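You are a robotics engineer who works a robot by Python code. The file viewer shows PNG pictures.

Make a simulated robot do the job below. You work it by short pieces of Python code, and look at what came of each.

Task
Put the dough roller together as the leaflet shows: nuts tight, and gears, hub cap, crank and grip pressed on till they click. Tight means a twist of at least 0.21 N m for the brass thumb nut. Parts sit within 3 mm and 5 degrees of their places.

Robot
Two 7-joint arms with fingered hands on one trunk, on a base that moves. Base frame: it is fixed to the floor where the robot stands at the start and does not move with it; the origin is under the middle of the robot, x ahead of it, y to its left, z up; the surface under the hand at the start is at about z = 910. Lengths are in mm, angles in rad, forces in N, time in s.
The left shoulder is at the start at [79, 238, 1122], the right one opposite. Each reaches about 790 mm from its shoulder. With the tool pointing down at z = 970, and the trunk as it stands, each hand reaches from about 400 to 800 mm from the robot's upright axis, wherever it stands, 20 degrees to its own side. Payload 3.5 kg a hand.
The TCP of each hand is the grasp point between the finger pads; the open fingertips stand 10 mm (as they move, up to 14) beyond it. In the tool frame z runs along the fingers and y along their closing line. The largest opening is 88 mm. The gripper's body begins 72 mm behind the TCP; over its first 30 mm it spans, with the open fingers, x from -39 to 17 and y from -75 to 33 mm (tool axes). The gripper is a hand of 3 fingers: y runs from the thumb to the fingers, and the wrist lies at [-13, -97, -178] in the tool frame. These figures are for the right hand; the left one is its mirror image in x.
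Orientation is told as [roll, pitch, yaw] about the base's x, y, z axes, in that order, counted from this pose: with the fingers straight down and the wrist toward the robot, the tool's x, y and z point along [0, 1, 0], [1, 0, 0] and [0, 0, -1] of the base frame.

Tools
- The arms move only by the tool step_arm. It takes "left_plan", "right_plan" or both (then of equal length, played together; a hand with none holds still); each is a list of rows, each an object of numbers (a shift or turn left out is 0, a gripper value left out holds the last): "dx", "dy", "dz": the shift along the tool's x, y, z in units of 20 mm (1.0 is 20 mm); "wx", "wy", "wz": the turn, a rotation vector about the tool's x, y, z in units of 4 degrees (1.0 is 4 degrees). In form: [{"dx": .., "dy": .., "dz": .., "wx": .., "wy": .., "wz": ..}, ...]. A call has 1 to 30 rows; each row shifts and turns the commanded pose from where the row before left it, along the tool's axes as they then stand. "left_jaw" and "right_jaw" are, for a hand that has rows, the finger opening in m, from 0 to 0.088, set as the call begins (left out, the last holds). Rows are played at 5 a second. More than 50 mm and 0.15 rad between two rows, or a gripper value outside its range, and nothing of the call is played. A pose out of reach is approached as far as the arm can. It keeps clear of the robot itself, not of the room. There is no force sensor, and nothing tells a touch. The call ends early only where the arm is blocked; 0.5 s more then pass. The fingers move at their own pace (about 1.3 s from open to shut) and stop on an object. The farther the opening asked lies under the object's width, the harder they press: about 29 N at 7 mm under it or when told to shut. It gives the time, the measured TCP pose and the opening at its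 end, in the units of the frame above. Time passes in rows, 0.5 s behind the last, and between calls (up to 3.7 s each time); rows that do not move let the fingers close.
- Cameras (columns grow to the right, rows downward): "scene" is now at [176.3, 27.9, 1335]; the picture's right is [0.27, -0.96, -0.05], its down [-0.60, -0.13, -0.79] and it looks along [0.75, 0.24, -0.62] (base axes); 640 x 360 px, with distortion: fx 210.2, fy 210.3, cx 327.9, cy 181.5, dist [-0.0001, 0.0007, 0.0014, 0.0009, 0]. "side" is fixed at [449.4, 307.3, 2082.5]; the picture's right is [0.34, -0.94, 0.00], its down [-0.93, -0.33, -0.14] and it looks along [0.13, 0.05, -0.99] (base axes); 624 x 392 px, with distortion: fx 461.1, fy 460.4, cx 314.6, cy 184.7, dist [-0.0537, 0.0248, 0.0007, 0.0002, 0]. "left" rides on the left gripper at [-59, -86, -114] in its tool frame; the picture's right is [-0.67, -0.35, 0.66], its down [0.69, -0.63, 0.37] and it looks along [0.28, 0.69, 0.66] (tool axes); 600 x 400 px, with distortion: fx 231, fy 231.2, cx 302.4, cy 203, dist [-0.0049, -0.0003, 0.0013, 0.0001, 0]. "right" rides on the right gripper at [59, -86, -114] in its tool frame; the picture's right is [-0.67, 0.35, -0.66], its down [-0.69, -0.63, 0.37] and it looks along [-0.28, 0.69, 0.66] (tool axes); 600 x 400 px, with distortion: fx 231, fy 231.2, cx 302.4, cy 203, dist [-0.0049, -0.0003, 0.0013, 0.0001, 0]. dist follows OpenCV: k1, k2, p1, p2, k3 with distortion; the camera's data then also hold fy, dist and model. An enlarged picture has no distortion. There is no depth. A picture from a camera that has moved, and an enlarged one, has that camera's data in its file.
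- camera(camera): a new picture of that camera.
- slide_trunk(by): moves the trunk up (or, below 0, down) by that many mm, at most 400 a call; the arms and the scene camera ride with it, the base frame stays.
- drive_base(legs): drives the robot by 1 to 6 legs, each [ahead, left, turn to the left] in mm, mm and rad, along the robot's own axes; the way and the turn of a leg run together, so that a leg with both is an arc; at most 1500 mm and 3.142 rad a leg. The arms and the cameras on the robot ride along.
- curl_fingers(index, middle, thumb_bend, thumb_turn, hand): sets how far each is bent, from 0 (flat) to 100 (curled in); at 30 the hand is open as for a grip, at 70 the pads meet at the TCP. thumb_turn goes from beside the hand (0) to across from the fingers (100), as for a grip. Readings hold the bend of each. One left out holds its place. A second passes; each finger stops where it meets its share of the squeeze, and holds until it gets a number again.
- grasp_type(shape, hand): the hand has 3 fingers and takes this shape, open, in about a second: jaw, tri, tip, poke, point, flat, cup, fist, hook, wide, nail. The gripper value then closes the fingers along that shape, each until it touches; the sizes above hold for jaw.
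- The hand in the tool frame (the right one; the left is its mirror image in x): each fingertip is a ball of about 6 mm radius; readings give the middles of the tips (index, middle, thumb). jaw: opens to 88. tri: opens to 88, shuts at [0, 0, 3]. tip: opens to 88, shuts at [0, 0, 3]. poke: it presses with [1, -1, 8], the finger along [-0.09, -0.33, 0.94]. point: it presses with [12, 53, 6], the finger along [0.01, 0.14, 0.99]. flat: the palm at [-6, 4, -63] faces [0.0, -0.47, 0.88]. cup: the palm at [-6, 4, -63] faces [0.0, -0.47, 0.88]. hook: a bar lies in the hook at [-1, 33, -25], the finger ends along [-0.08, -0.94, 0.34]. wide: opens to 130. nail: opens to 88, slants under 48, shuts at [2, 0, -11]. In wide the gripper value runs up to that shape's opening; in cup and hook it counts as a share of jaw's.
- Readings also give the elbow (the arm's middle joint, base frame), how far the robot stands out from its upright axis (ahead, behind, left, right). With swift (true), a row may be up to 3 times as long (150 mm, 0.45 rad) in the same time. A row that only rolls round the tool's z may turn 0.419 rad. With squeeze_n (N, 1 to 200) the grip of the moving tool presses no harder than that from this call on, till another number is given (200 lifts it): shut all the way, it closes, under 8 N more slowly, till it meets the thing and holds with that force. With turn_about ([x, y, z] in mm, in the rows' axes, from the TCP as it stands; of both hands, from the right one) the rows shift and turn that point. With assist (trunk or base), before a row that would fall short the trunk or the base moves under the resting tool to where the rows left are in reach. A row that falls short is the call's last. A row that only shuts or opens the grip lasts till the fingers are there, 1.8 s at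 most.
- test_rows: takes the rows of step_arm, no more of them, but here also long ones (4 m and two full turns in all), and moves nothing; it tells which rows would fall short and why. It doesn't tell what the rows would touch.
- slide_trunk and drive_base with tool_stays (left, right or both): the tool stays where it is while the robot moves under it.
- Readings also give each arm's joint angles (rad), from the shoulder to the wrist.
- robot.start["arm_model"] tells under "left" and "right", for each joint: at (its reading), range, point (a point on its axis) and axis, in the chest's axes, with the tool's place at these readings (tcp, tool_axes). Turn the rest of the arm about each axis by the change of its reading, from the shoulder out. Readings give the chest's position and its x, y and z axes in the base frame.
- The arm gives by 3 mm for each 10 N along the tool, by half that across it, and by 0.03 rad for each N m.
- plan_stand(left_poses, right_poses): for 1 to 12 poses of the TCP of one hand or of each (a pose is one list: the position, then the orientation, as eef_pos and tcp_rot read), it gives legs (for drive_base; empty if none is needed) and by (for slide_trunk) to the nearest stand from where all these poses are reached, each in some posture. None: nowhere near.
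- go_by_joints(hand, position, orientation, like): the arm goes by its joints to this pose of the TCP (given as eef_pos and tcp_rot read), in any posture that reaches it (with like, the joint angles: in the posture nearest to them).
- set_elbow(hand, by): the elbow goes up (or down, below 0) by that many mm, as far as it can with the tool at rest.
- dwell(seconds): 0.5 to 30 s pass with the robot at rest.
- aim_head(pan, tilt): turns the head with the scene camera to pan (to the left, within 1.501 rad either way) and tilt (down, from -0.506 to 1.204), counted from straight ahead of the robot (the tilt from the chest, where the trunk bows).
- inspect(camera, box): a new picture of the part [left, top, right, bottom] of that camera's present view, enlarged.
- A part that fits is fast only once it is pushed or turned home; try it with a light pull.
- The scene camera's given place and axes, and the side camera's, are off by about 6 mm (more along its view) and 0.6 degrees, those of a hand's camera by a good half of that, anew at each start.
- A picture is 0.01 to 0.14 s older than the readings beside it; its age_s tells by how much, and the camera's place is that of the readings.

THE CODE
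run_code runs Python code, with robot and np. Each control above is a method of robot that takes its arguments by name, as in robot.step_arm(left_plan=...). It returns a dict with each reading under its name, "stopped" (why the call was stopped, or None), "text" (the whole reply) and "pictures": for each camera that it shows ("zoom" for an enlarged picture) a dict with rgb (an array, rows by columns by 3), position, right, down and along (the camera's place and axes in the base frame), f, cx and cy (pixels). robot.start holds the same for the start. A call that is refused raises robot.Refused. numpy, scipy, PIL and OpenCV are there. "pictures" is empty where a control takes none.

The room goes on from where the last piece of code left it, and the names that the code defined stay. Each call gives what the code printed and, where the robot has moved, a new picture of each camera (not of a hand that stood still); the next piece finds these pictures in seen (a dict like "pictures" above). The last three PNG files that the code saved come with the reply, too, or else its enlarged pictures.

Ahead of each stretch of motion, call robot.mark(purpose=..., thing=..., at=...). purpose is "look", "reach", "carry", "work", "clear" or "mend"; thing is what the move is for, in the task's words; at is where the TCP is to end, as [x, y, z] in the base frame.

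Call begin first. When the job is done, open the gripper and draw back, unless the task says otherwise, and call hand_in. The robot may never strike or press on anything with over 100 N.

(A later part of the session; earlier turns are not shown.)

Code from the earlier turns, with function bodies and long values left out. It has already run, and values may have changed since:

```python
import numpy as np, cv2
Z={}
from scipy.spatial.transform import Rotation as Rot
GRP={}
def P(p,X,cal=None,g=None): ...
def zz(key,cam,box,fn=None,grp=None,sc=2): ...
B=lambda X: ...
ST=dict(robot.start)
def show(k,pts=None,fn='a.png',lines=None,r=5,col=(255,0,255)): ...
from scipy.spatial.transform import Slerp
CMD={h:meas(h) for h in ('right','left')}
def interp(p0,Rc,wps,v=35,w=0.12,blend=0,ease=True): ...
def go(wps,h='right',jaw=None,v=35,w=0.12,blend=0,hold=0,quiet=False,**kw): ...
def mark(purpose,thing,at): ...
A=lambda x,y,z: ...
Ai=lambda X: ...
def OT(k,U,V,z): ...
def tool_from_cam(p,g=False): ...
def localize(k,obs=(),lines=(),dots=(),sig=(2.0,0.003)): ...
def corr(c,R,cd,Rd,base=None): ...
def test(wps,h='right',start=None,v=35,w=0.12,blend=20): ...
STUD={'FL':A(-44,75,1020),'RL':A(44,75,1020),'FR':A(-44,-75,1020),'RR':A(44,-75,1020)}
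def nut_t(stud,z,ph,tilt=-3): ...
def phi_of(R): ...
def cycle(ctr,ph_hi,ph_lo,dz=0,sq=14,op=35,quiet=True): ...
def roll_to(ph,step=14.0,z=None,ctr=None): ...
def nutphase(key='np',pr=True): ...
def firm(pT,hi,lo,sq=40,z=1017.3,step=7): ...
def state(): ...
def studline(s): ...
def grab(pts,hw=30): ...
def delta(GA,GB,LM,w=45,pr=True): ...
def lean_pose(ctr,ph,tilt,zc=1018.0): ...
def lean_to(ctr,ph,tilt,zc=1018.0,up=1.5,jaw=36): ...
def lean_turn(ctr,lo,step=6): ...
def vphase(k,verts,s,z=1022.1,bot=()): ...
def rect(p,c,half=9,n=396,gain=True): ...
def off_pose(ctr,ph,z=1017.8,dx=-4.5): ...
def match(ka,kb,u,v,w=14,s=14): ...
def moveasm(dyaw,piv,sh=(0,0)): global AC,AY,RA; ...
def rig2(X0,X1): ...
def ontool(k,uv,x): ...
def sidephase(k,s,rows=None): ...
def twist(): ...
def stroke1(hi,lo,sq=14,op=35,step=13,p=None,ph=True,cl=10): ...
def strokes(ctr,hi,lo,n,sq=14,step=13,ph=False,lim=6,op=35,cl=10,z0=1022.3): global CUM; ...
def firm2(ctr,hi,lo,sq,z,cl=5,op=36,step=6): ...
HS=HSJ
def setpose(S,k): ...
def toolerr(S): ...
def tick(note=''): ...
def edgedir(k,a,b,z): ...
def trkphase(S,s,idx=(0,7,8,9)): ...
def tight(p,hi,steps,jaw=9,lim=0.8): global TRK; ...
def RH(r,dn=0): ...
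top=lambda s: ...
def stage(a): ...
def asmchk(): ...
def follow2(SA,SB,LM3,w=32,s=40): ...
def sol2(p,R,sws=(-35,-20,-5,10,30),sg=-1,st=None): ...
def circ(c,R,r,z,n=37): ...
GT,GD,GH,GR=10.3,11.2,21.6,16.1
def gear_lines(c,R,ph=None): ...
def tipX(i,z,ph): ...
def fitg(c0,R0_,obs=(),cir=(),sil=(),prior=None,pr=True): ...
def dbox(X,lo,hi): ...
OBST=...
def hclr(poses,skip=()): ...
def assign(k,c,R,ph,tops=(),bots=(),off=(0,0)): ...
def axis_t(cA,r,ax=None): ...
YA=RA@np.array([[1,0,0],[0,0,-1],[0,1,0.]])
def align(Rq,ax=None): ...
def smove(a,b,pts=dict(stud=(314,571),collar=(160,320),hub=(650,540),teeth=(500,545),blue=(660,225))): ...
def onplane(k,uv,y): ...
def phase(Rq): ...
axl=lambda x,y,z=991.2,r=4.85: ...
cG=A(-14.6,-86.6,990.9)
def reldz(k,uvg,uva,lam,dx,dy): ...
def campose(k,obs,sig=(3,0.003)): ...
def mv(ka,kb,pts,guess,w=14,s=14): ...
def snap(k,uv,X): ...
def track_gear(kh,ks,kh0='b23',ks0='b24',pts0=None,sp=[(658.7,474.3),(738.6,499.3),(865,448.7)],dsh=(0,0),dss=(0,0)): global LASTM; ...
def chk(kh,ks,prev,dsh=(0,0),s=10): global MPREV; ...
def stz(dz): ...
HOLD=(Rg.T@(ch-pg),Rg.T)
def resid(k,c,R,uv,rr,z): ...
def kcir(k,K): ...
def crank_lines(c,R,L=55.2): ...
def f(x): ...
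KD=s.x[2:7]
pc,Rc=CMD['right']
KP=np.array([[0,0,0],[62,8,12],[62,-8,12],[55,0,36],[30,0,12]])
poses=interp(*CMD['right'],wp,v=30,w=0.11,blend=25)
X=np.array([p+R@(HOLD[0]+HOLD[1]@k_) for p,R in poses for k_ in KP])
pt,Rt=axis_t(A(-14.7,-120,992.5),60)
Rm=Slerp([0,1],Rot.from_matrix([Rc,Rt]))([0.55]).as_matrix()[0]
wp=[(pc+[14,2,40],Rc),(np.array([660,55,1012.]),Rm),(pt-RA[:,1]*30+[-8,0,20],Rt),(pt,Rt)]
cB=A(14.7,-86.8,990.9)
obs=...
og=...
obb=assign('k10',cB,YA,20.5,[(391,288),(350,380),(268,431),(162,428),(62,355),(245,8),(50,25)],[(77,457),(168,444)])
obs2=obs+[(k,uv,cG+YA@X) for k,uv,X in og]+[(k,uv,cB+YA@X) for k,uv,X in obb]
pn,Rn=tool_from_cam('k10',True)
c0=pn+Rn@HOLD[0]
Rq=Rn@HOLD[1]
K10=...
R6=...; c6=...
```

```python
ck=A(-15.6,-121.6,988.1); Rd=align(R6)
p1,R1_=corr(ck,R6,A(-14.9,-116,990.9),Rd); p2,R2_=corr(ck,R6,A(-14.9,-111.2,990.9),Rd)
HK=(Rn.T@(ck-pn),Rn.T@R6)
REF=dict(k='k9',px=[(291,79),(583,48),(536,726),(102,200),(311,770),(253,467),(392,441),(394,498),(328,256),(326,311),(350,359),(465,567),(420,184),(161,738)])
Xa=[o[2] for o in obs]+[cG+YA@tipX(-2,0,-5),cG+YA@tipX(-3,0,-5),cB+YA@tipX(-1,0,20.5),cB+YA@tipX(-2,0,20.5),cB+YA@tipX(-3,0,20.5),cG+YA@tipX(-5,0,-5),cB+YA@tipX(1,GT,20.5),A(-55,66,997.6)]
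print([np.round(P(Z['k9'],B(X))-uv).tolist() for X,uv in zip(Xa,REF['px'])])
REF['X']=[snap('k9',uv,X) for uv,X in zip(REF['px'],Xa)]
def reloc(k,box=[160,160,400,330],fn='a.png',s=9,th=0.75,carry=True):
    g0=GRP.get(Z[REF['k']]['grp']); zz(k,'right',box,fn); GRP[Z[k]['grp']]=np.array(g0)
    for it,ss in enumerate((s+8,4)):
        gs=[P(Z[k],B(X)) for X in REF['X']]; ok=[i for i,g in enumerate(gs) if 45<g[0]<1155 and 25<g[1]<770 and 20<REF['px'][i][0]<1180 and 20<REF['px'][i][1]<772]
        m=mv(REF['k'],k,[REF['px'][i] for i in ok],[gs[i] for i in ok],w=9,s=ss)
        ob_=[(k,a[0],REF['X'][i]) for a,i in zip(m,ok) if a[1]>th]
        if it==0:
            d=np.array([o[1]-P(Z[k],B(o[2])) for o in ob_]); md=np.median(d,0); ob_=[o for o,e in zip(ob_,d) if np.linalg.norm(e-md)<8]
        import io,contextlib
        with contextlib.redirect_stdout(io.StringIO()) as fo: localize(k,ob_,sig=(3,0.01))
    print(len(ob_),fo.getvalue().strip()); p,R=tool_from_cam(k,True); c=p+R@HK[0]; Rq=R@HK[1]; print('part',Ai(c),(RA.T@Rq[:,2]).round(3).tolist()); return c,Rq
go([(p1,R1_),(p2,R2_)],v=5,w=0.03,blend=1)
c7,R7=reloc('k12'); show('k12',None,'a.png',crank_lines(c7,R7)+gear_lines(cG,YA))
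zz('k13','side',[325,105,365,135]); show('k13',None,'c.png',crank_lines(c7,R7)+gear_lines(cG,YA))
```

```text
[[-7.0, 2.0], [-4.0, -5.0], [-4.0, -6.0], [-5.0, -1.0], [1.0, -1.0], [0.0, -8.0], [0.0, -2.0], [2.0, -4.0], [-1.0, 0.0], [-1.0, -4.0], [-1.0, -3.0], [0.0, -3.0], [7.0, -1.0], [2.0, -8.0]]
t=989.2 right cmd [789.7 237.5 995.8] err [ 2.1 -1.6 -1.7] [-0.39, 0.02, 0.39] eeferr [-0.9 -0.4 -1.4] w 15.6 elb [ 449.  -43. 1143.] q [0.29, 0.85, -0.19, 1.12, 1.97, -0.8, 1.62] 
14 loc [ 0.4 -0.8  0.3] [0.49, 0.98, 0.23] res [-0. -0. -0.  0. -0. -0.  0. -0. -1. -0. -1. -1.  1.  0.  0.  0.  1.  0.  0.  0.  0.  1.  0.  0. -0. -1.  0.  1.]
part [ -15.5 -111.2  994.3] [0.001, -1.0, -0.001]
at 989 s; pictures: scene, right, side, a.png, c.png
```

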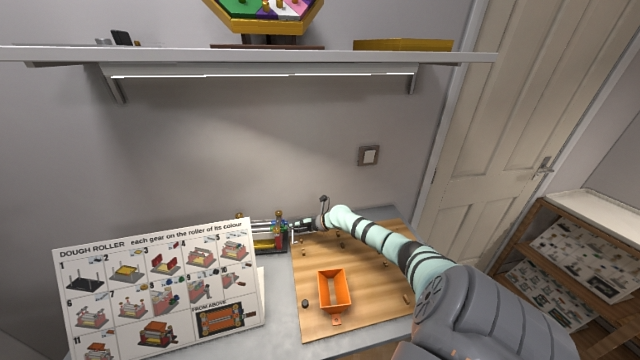

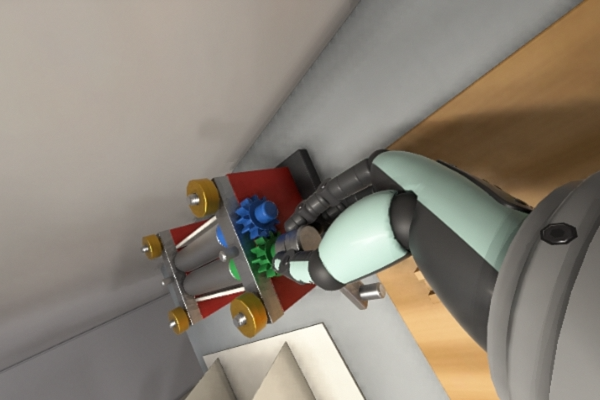

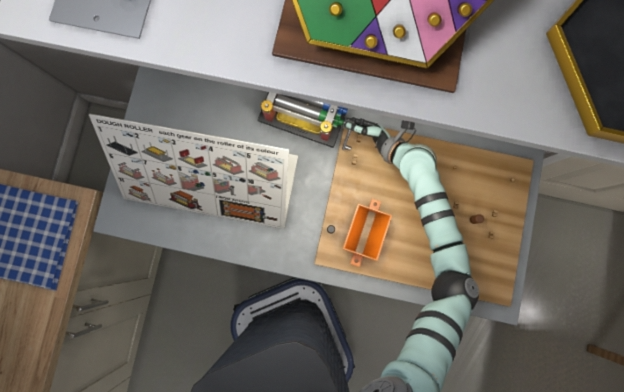

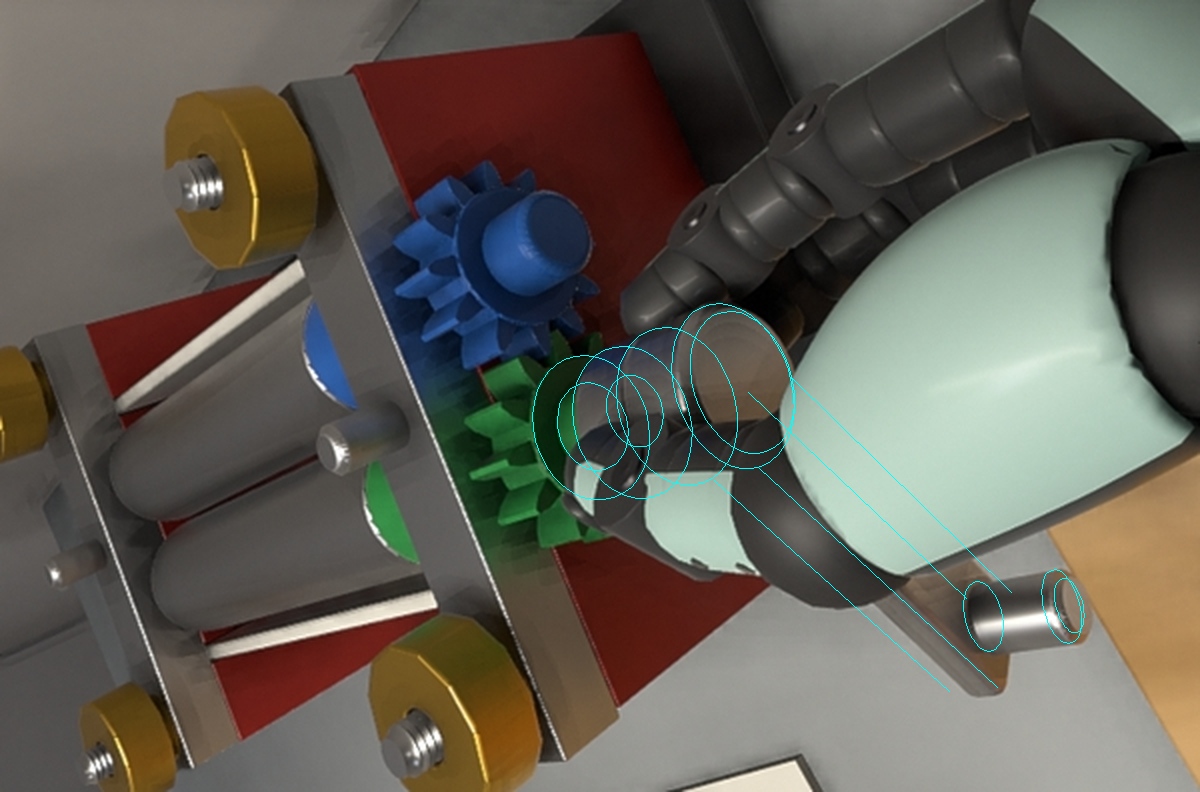

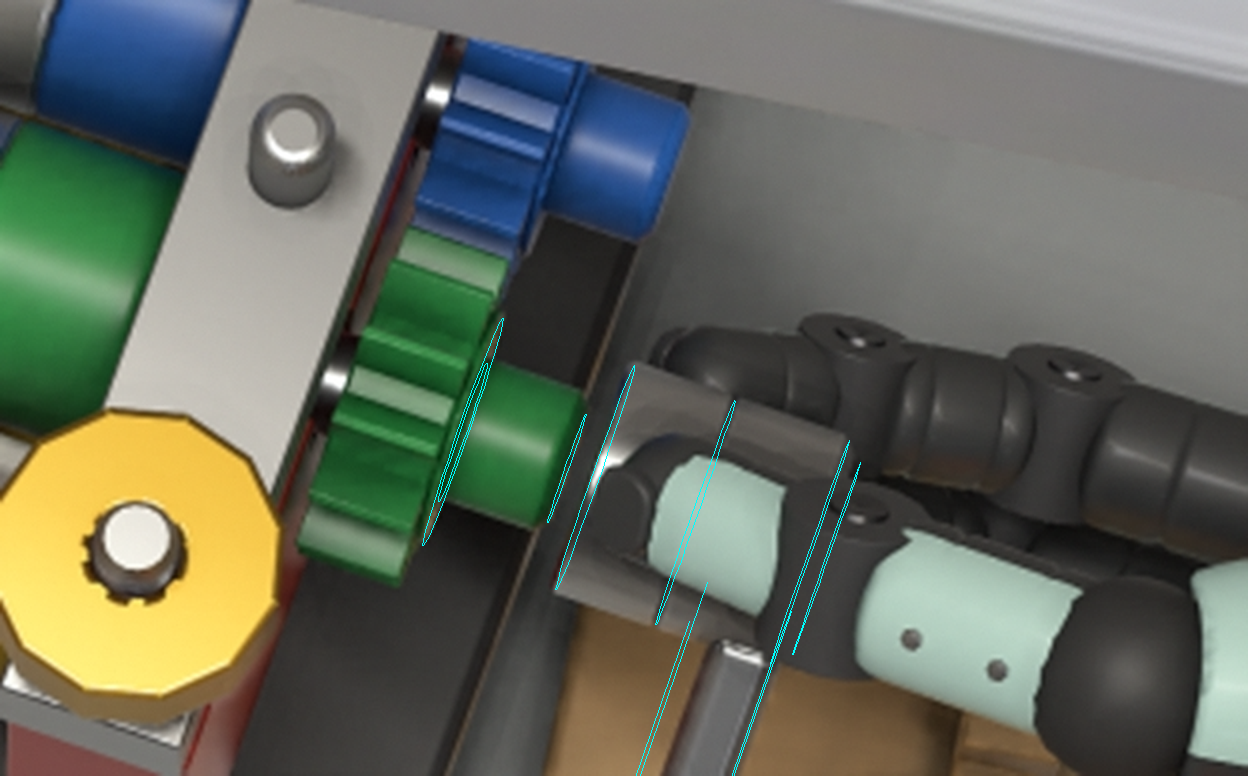

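```python
pc,Rc=CMD['right']
go([(pc+RA@np.array([0.7,0.8,-3.2]),Rc)],v=2)
c7,R7=reloc('k14'); show('k14',None,'a.png',crank_lines(c7,R7)+gear_lines(cG,YA))
zz('k15','side',[325,105,365,135]); show('k15',None,'c.png',crank_lines(c7,R7)+gear_lines(cG,YA))
```

```text
t=989.9 right cmd [790.5 238.2 992.6] err [ 2.  -2.8 -2.7] [-0.35, 0.2, 0.39] eeferr [ 2.2 -1.3 -1.5] w 15.6 elb [ 450.  -36. 1139.] q [0.3, 0.84, -0.19, 1.1, 1.98, -0.8, 1.6] 
13 loc [0.4 0.  0.8] [0.47, 0.76, 0.21] res [-0. -0. -0. -0. -0. -0.  0. -0. -0. -0.  0.  0. -0.  0.  1.  0.  0.  0.  0. -0. -0.  1. -0. -1.  0.  1.]
part [ -14.4 -110.8  990.5] [0.001, -1.0, -0.001]
at 990 s; pictures: scene, right, side, a.png, c.png
```

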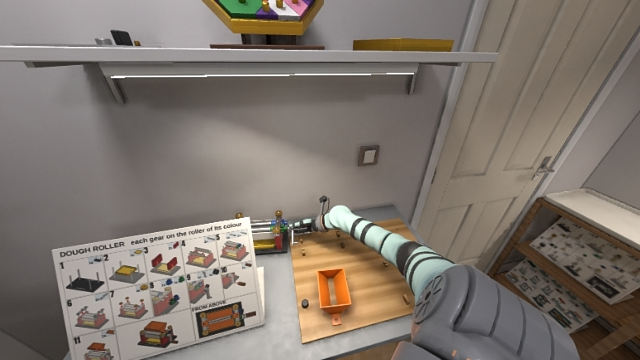

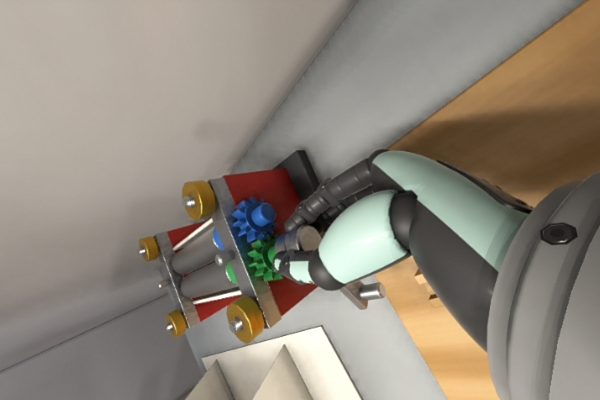

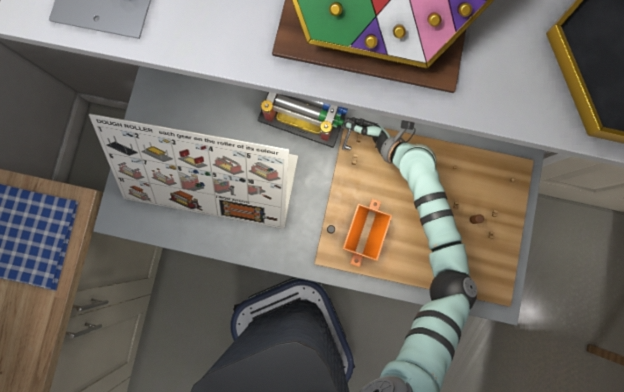

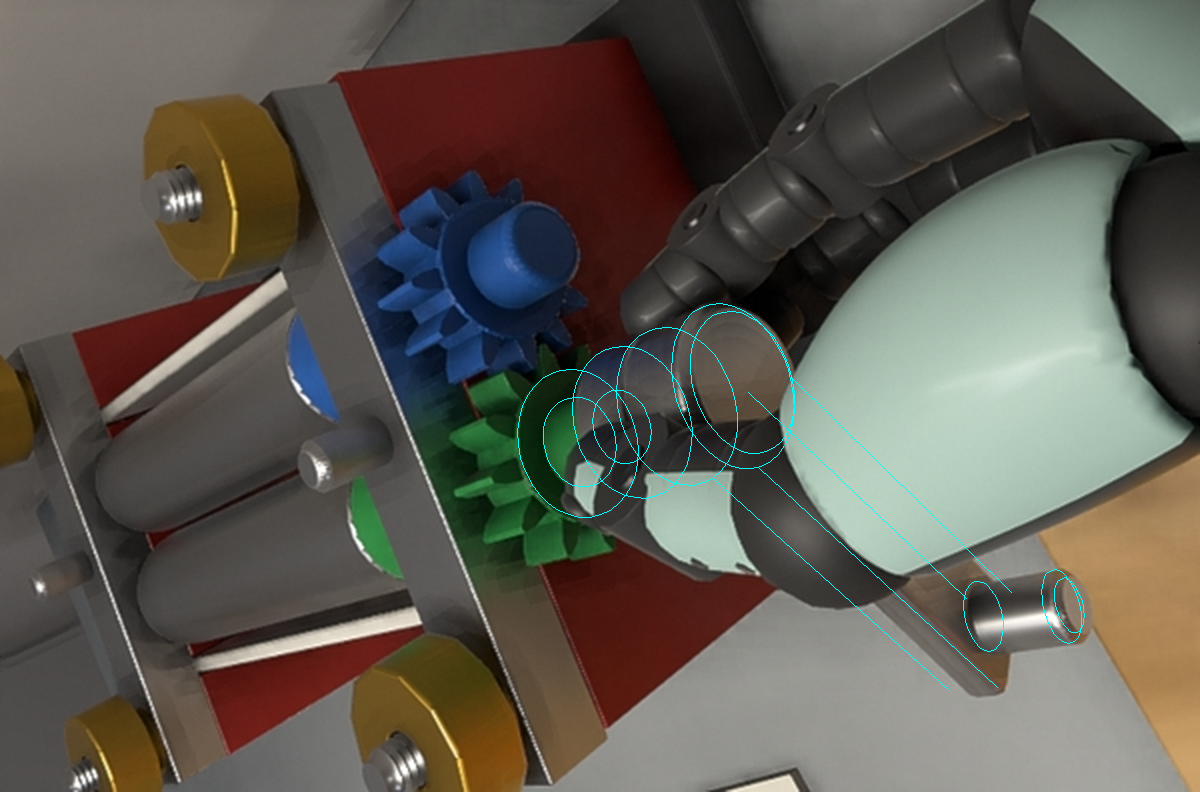

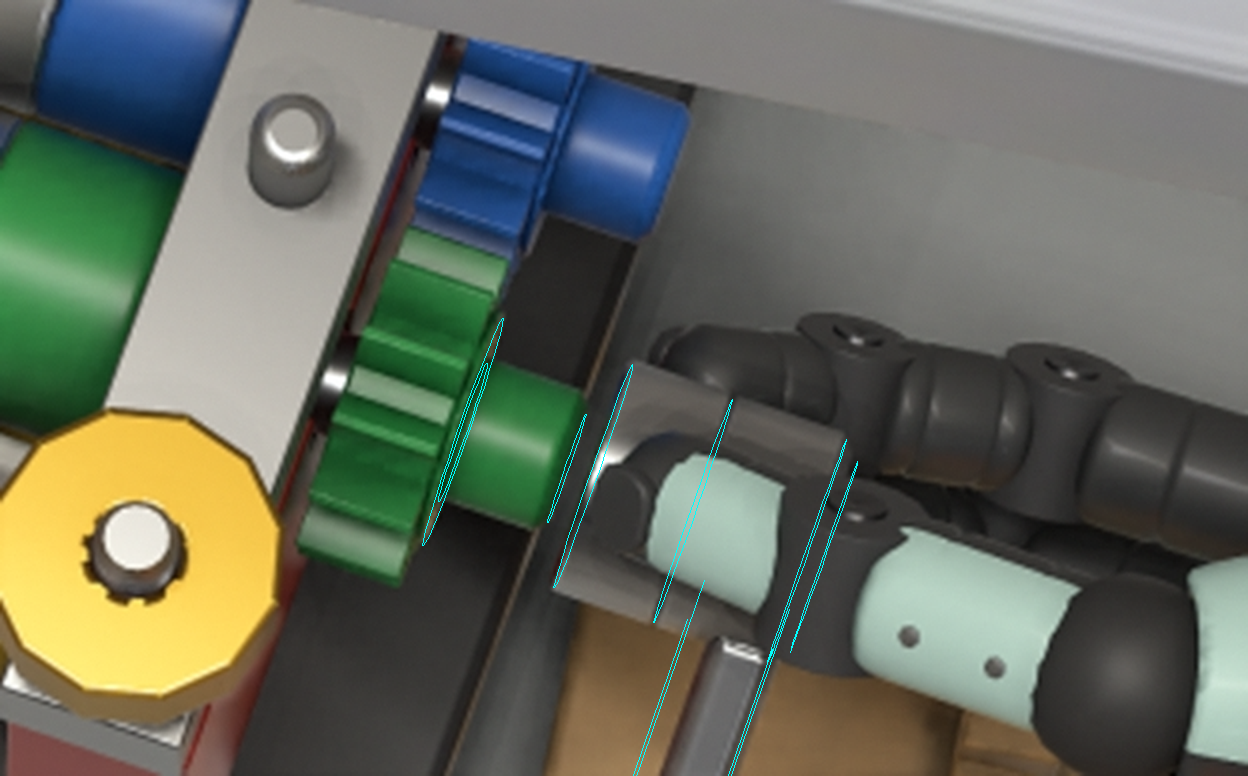

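```python
pc,Rc=CMD['right']; mark('work','crank',pc+RA[:,1]*20)
go([(pc+RA@np.array([0,8.0,0.2]),Rc)],v=2.5)
c7,R7=reloc('k16'); show('k16',None,'a.png',crank_lines(c7,R7))
zz('k17','side',[325,105,365,135]); show('k17',None,'c.png',crank_lines(c7,R7))
```

```text
t=991.2 right cmd [791.5 246.1 992.8] err [ 3.3 -2.7 -1.5] [-0.35, 0.11, 0.34] eeferr [ 1.4 -2.5 -1.9] w 15.8 elb [ 454.  -35. 1138.] q [0.32, 0.83, -0.2, 1.09, 1.96, -0.79, 1.61] 
12 loc [-0.4 -0.1  0.8] [0.36, 0.89, 0.24] res [ 0.  0. -2. -1. -0.  0. -1. -1.  1.  1.  1.  1.  1. -0.  1. -1. -0. -1.  0.  1. -1. -0.  0.  1.]
part [ -14.1 -102.9  991.7] [0.0, -1.0, 0.0]
at 991 s; pictures: scene, right, side, a.png, c.png
```

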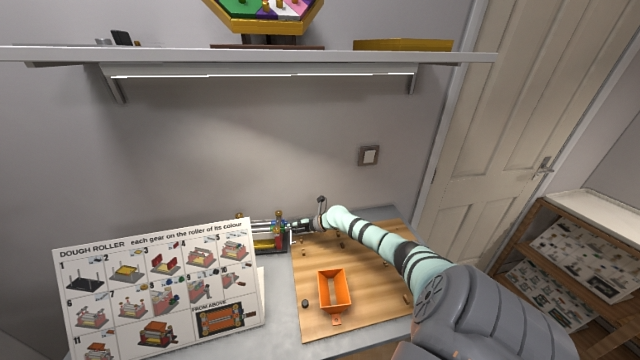

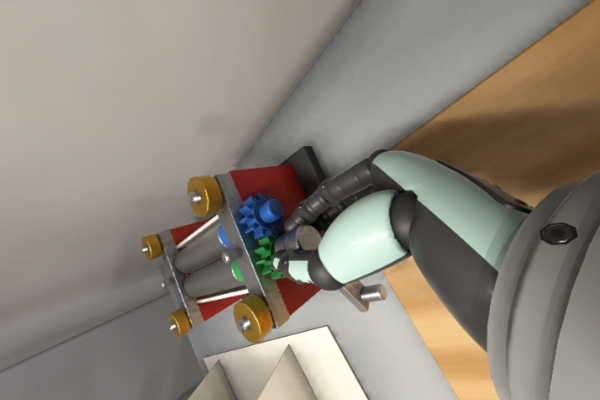

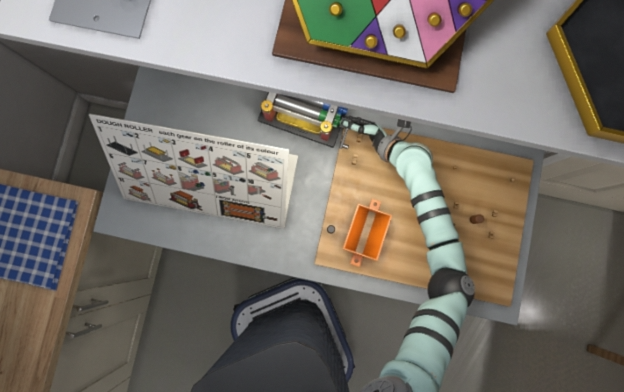

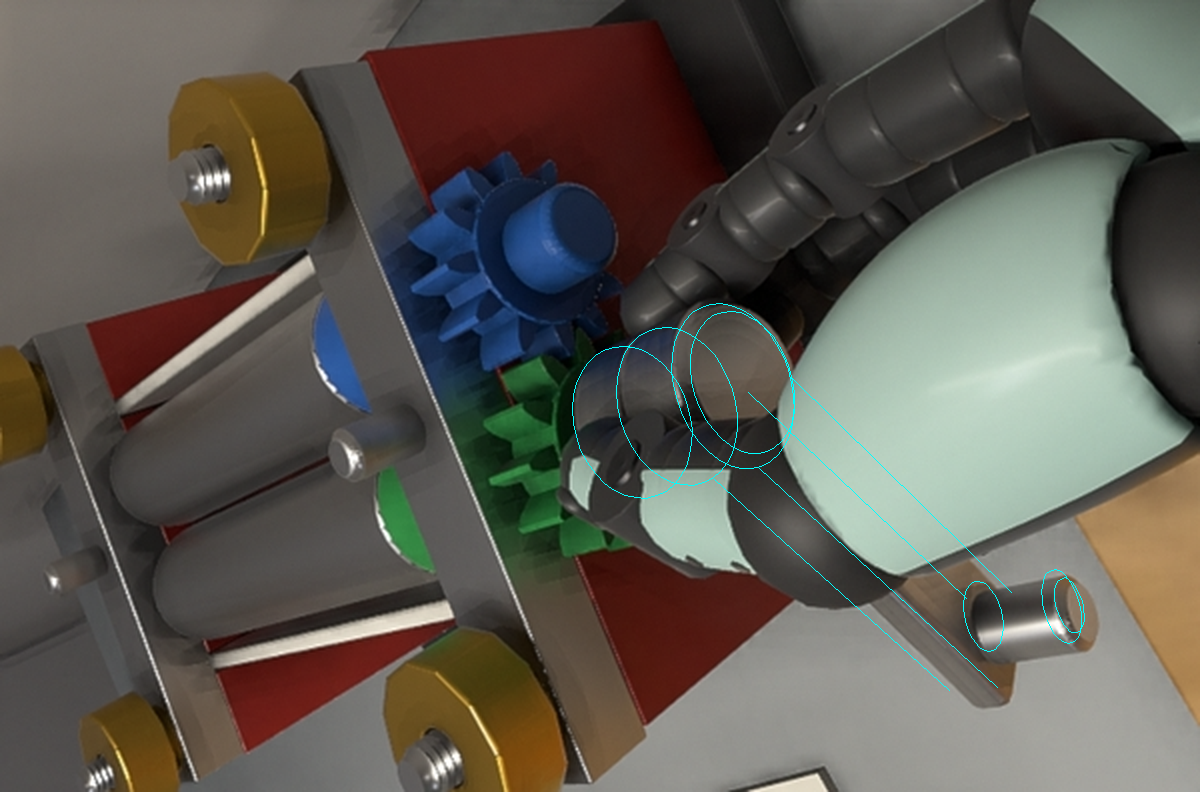

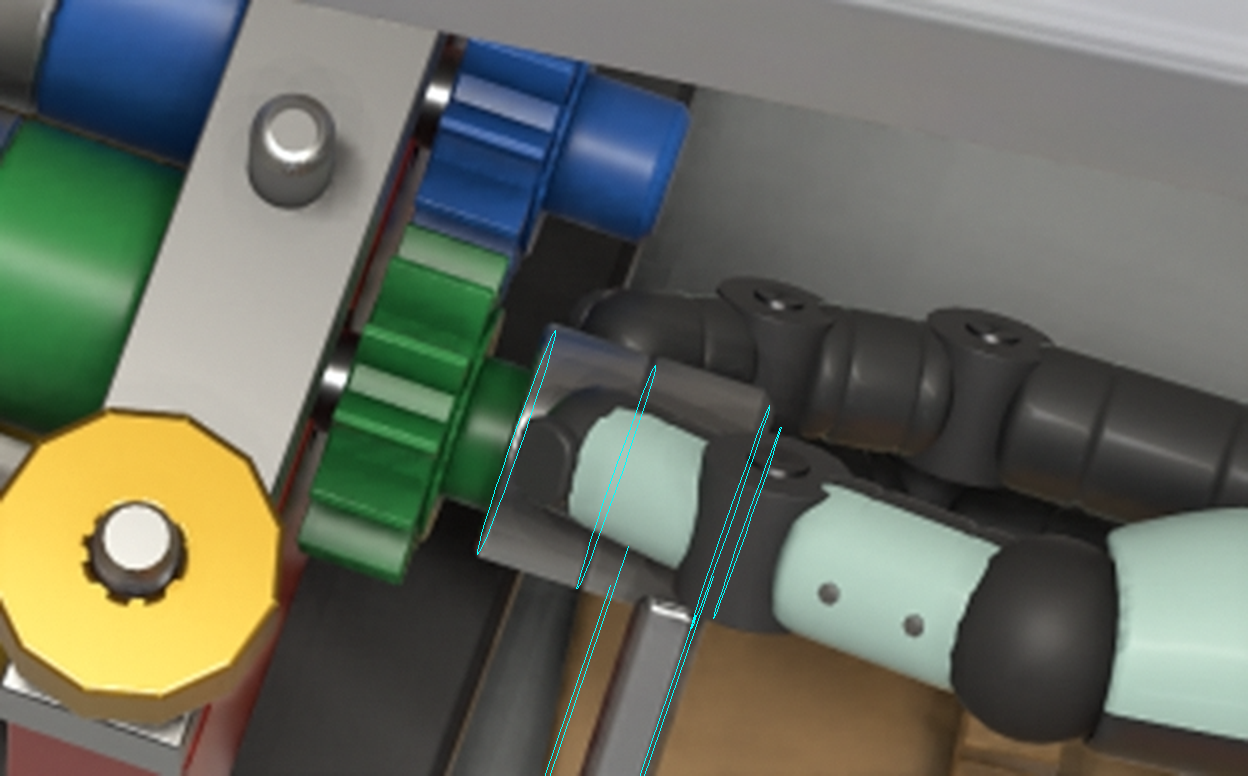

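```python
pc,Rc=CMD['right']
go([(pc+RA@np.array([-0.5,12.0,-0.6]),Rc)],v=2.5,squeeze_n=15)
c7,R7=reloc('k18'); show('k18',None,'a.png',crank_lines(c7,R7))
zz('k19','side',[325,105,365,135]); show('k19',None,'c.png',None)
SK=dict(stud=(135,535),gcollar=(20,135),gtooth=(308,545),bhub=(680,110))
smove('k17','k19',SK); print(ST['right_fingertips'])
```

```text
t=992.7 right cmd [792.6 258.1 992.2] err [ 2.3 -7.4 -0.9] [-0.13, -0.05, 0.09] eeferr [ 1.9 -6.7 -1.6] w 14.8 elb [ 456.  -29. 1136.] q [0.34, 0.82, -0.22, 1.09, 1.94, -0.78, 1.63] 
12 loc [0.4 0.  0.5] [0.35, 0.79, 0.18] res [ 0.  0. -2. -1. -1.  0. -3. -2.  6. -2.  1.  1.  1.  0.  0. -0. -1.  1. -0.  1. -1.  1.  1.  1.]
part [-13.9 -95.5 991.4] [-0.005, -1.0, -0.004]
{'stud': ([0.01, 0.01], 1.0), 'gcollar': None, 'gtooth': ([-0.05, 0.3], 0.95), 'bhub': ([-0.03, -0.01], 1.0)}
[[4.9, 9.4, 2.5], [-10.6, 13.4, 2.6], [1.8, -14.3, 1.6]]
at 993 s; pictures: scene, right, side, a.png, c.png
```

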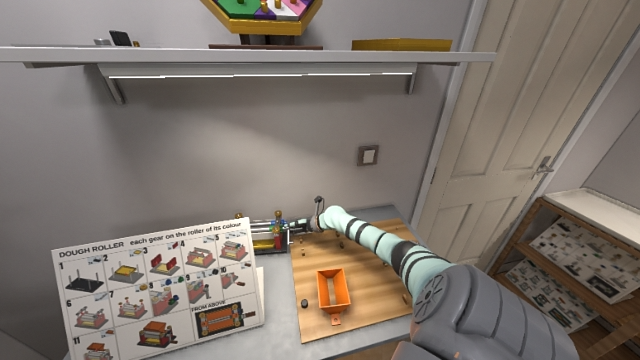

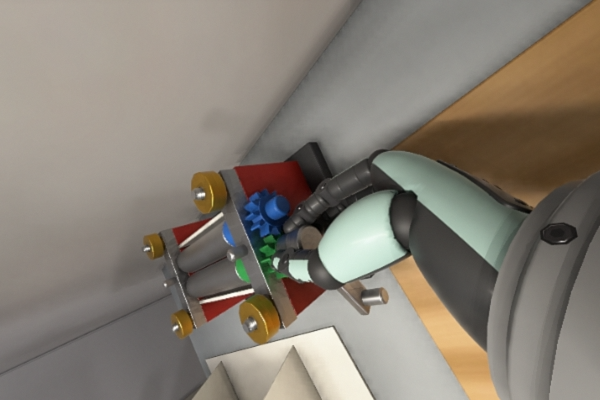

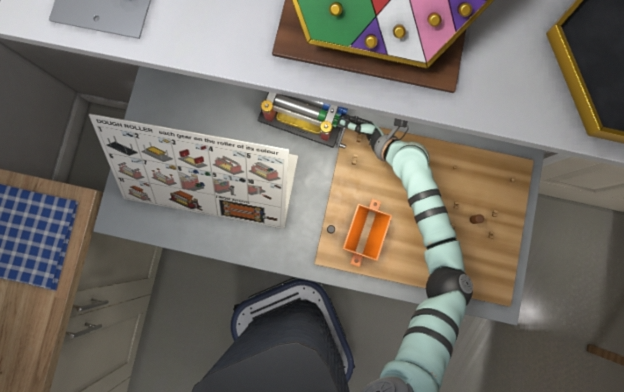

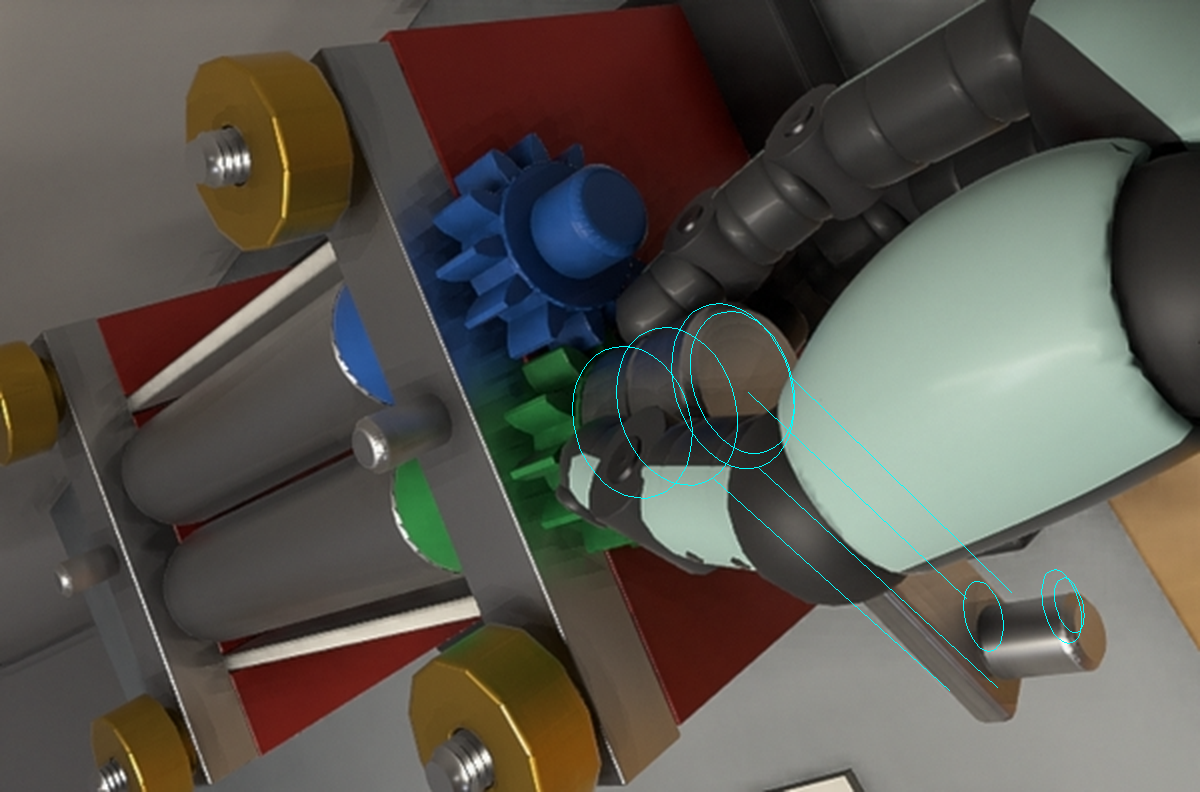

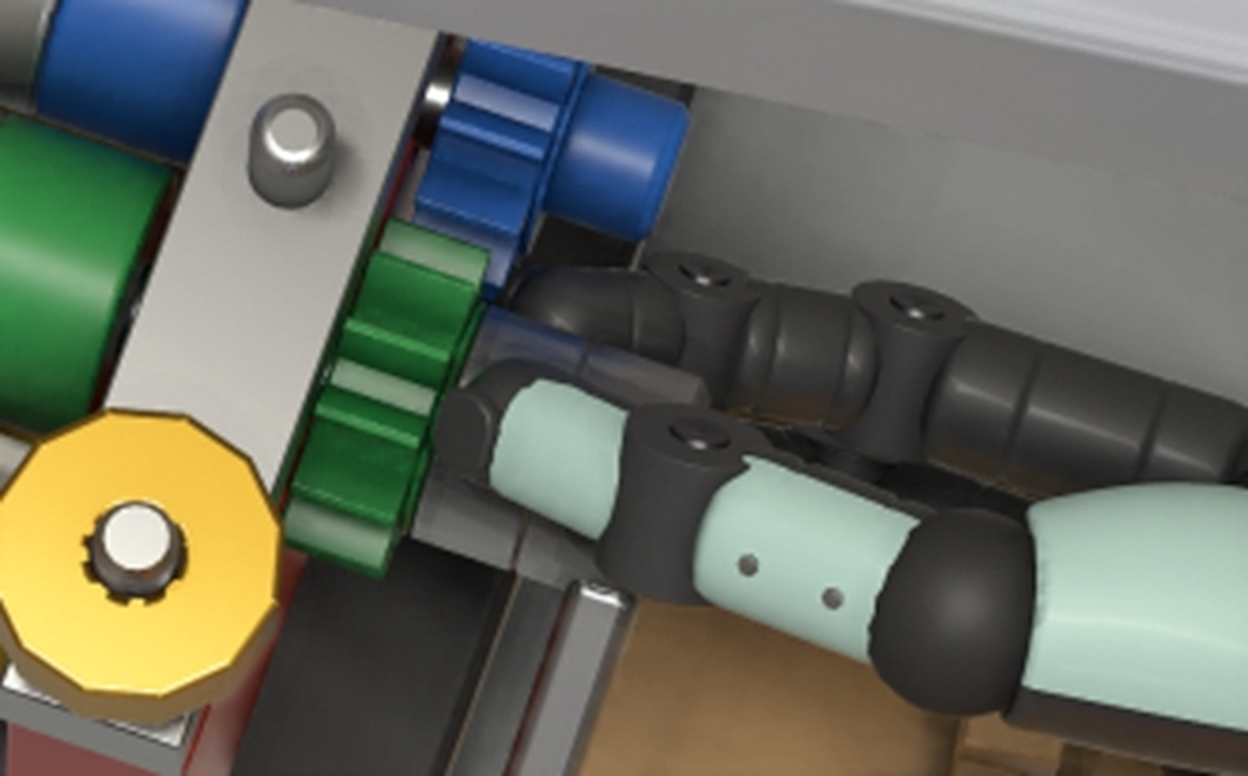

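```python
pc,Rc=CMD['right']
go([(pc+RA@np.array([-0.3,2.7,0]),Rc)],v=1.5)
zz('k20','side',[325,105,365,135],'c.png'); zz('k21','right',[160,160,400,330],'a.png')
SK=dict(stud=(135,535),gcollar=(160,185),gtooth=(290,532),bhub=(680,110),groove=(520,555),arm=(598,598),thumb=(749,565))
smove('k19','k20',SK); print(ST['right_fingertips'])
```

```text
t=993.5 right cmd [792.7 260.8 992.2] err [ 3.7 -8.  -1.3] [-0.31, 0.08, 0.14] eeferr [ 1.2 -9.3 -1.3] w 15.1 elb [ 457.  -27. 1139.] q [0.34, 0.82, -0.22, 1.08, 1.94, -0.78, 1.63] 
{'stud': ([0.01, 0.01], 1.0), 'gcollar': ([0.0, -0.01], 1.0), 'gtooth': ([-0.01, 0.01], 1.0), 'bhub': ([-0.02, -0.01], 1.0), 'groove': ([0.01, 0.01], 1.0), 'arm': ([0.0, -0.0], 1.0), 'thumb': ([0.26, 0.8], 0.98)}
[[4.9, 9.4, 2.5], [-9.6, 12.8, 2.1], [1.8, -14.3, 1.6]]
at 994 s; pictures: scene, side, c.png, a.png
```

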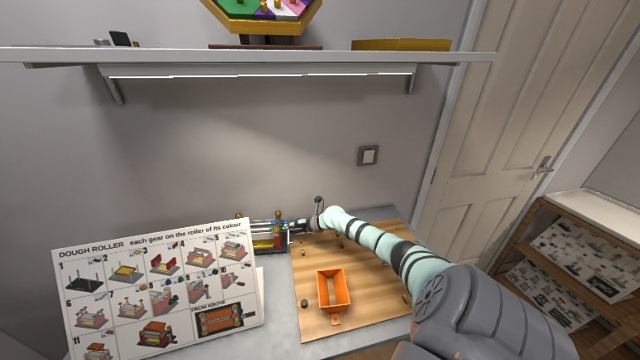

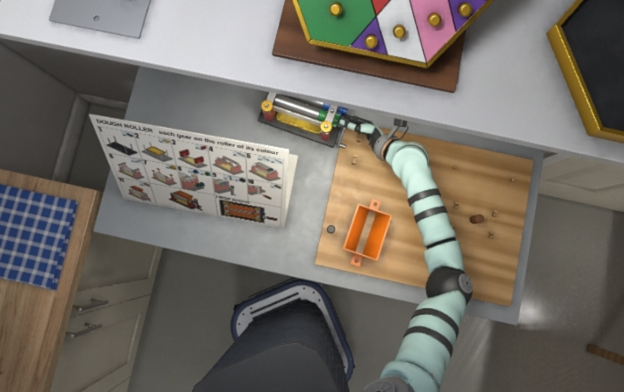

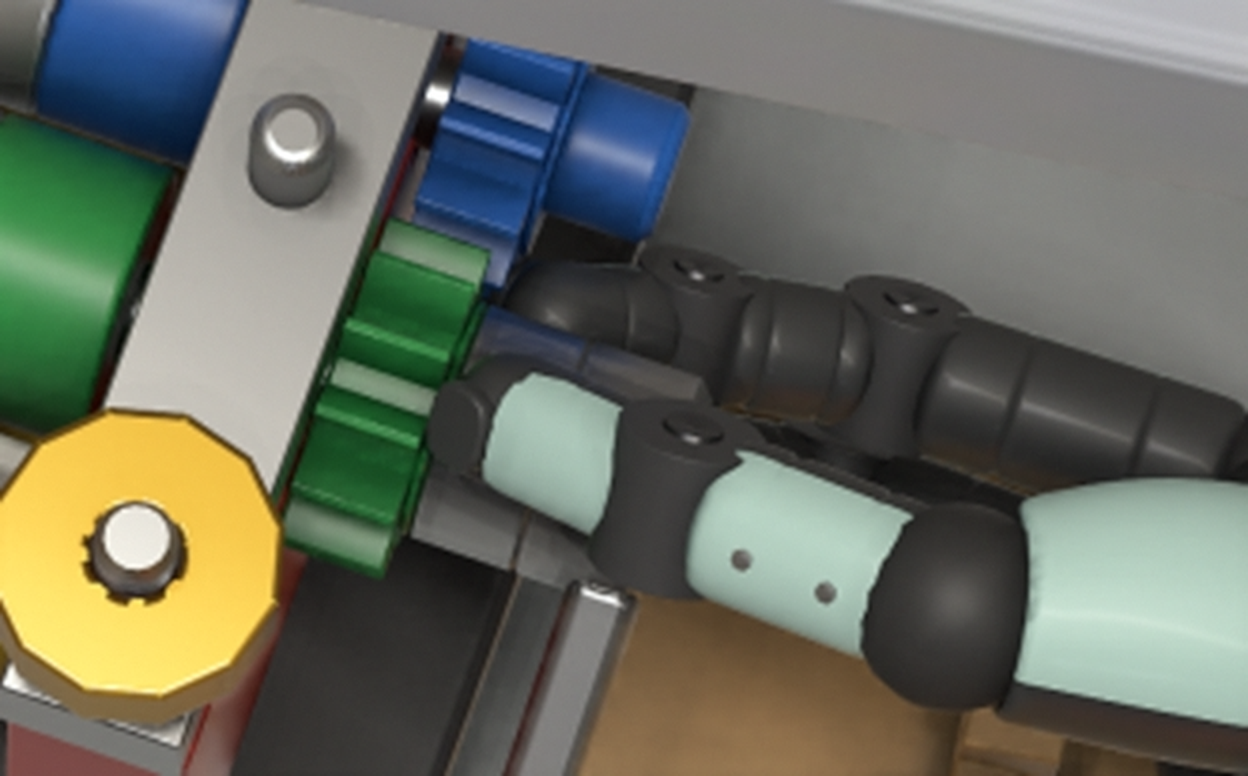

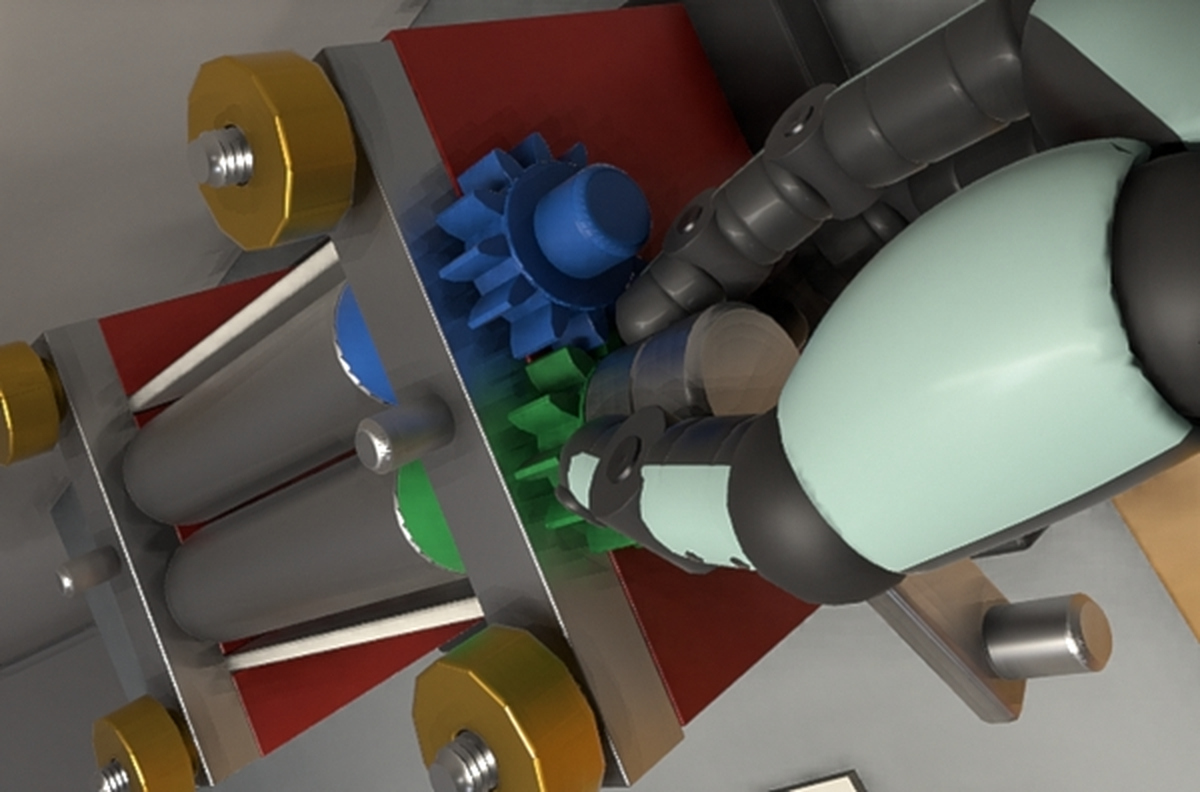

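```python
pc,Rc=CMD['right']
go([(pc+RA@np.array([0,-12.5,0]),Rc)],v=3)
zz('k22','side',[325,105,365,135],'c.png'); zz('k23','right',[160,160,400,330],'a.png')
SK['thumb']=(741,560)
m=mv('k20','k22',list(SK.values()),[np.array(v)+((0,0) if n in('stud','bhub') else (20,7)) for n,v in SK.items()],w=10,s=10)
print({n:((Ai(OT('k22',*b[0],991))-Ai(OT('k20',*a,991)))[:2].round(2).tolist(),b[1]) for (n,a),b in zip(SK.items(),m)}); print(ST['right_fingertips'])
```

```text
t=995.1 right cmd [791.  248.4 992.2] err [ 2.8  1.2 -0.4] [-0.4, 0.19, 0.12] eeferr [1.5 0.2 0.5] w 15.3 elb [ 454.  -32. 1141.] q [0.32, 0.83, -0.21, 1.1, 1.95, -0.78, 1.63] 
{'stud': ([-0.03, 0.0], 0.92), 'gcollar': ([-0.19, -0.07], 0.87), 'gtooth': ([-0.4, -0.14], 0.9), 'bhub': ([-0.0, 0.0], 1.0), 'groove': ([-0.93, -1.76], 0.92), 'arm': ([-1.04, -1.71], 0.94), 'thumb': ([-0.99, -3.47], 0.99)}
[[4.9, 9.4, 2.5], [-8.9, 13.6, 2.2], [-0.1, -14.5, 1.8]]
at 995 s; pictures: scene, right, left, side, c.png, a.png
```

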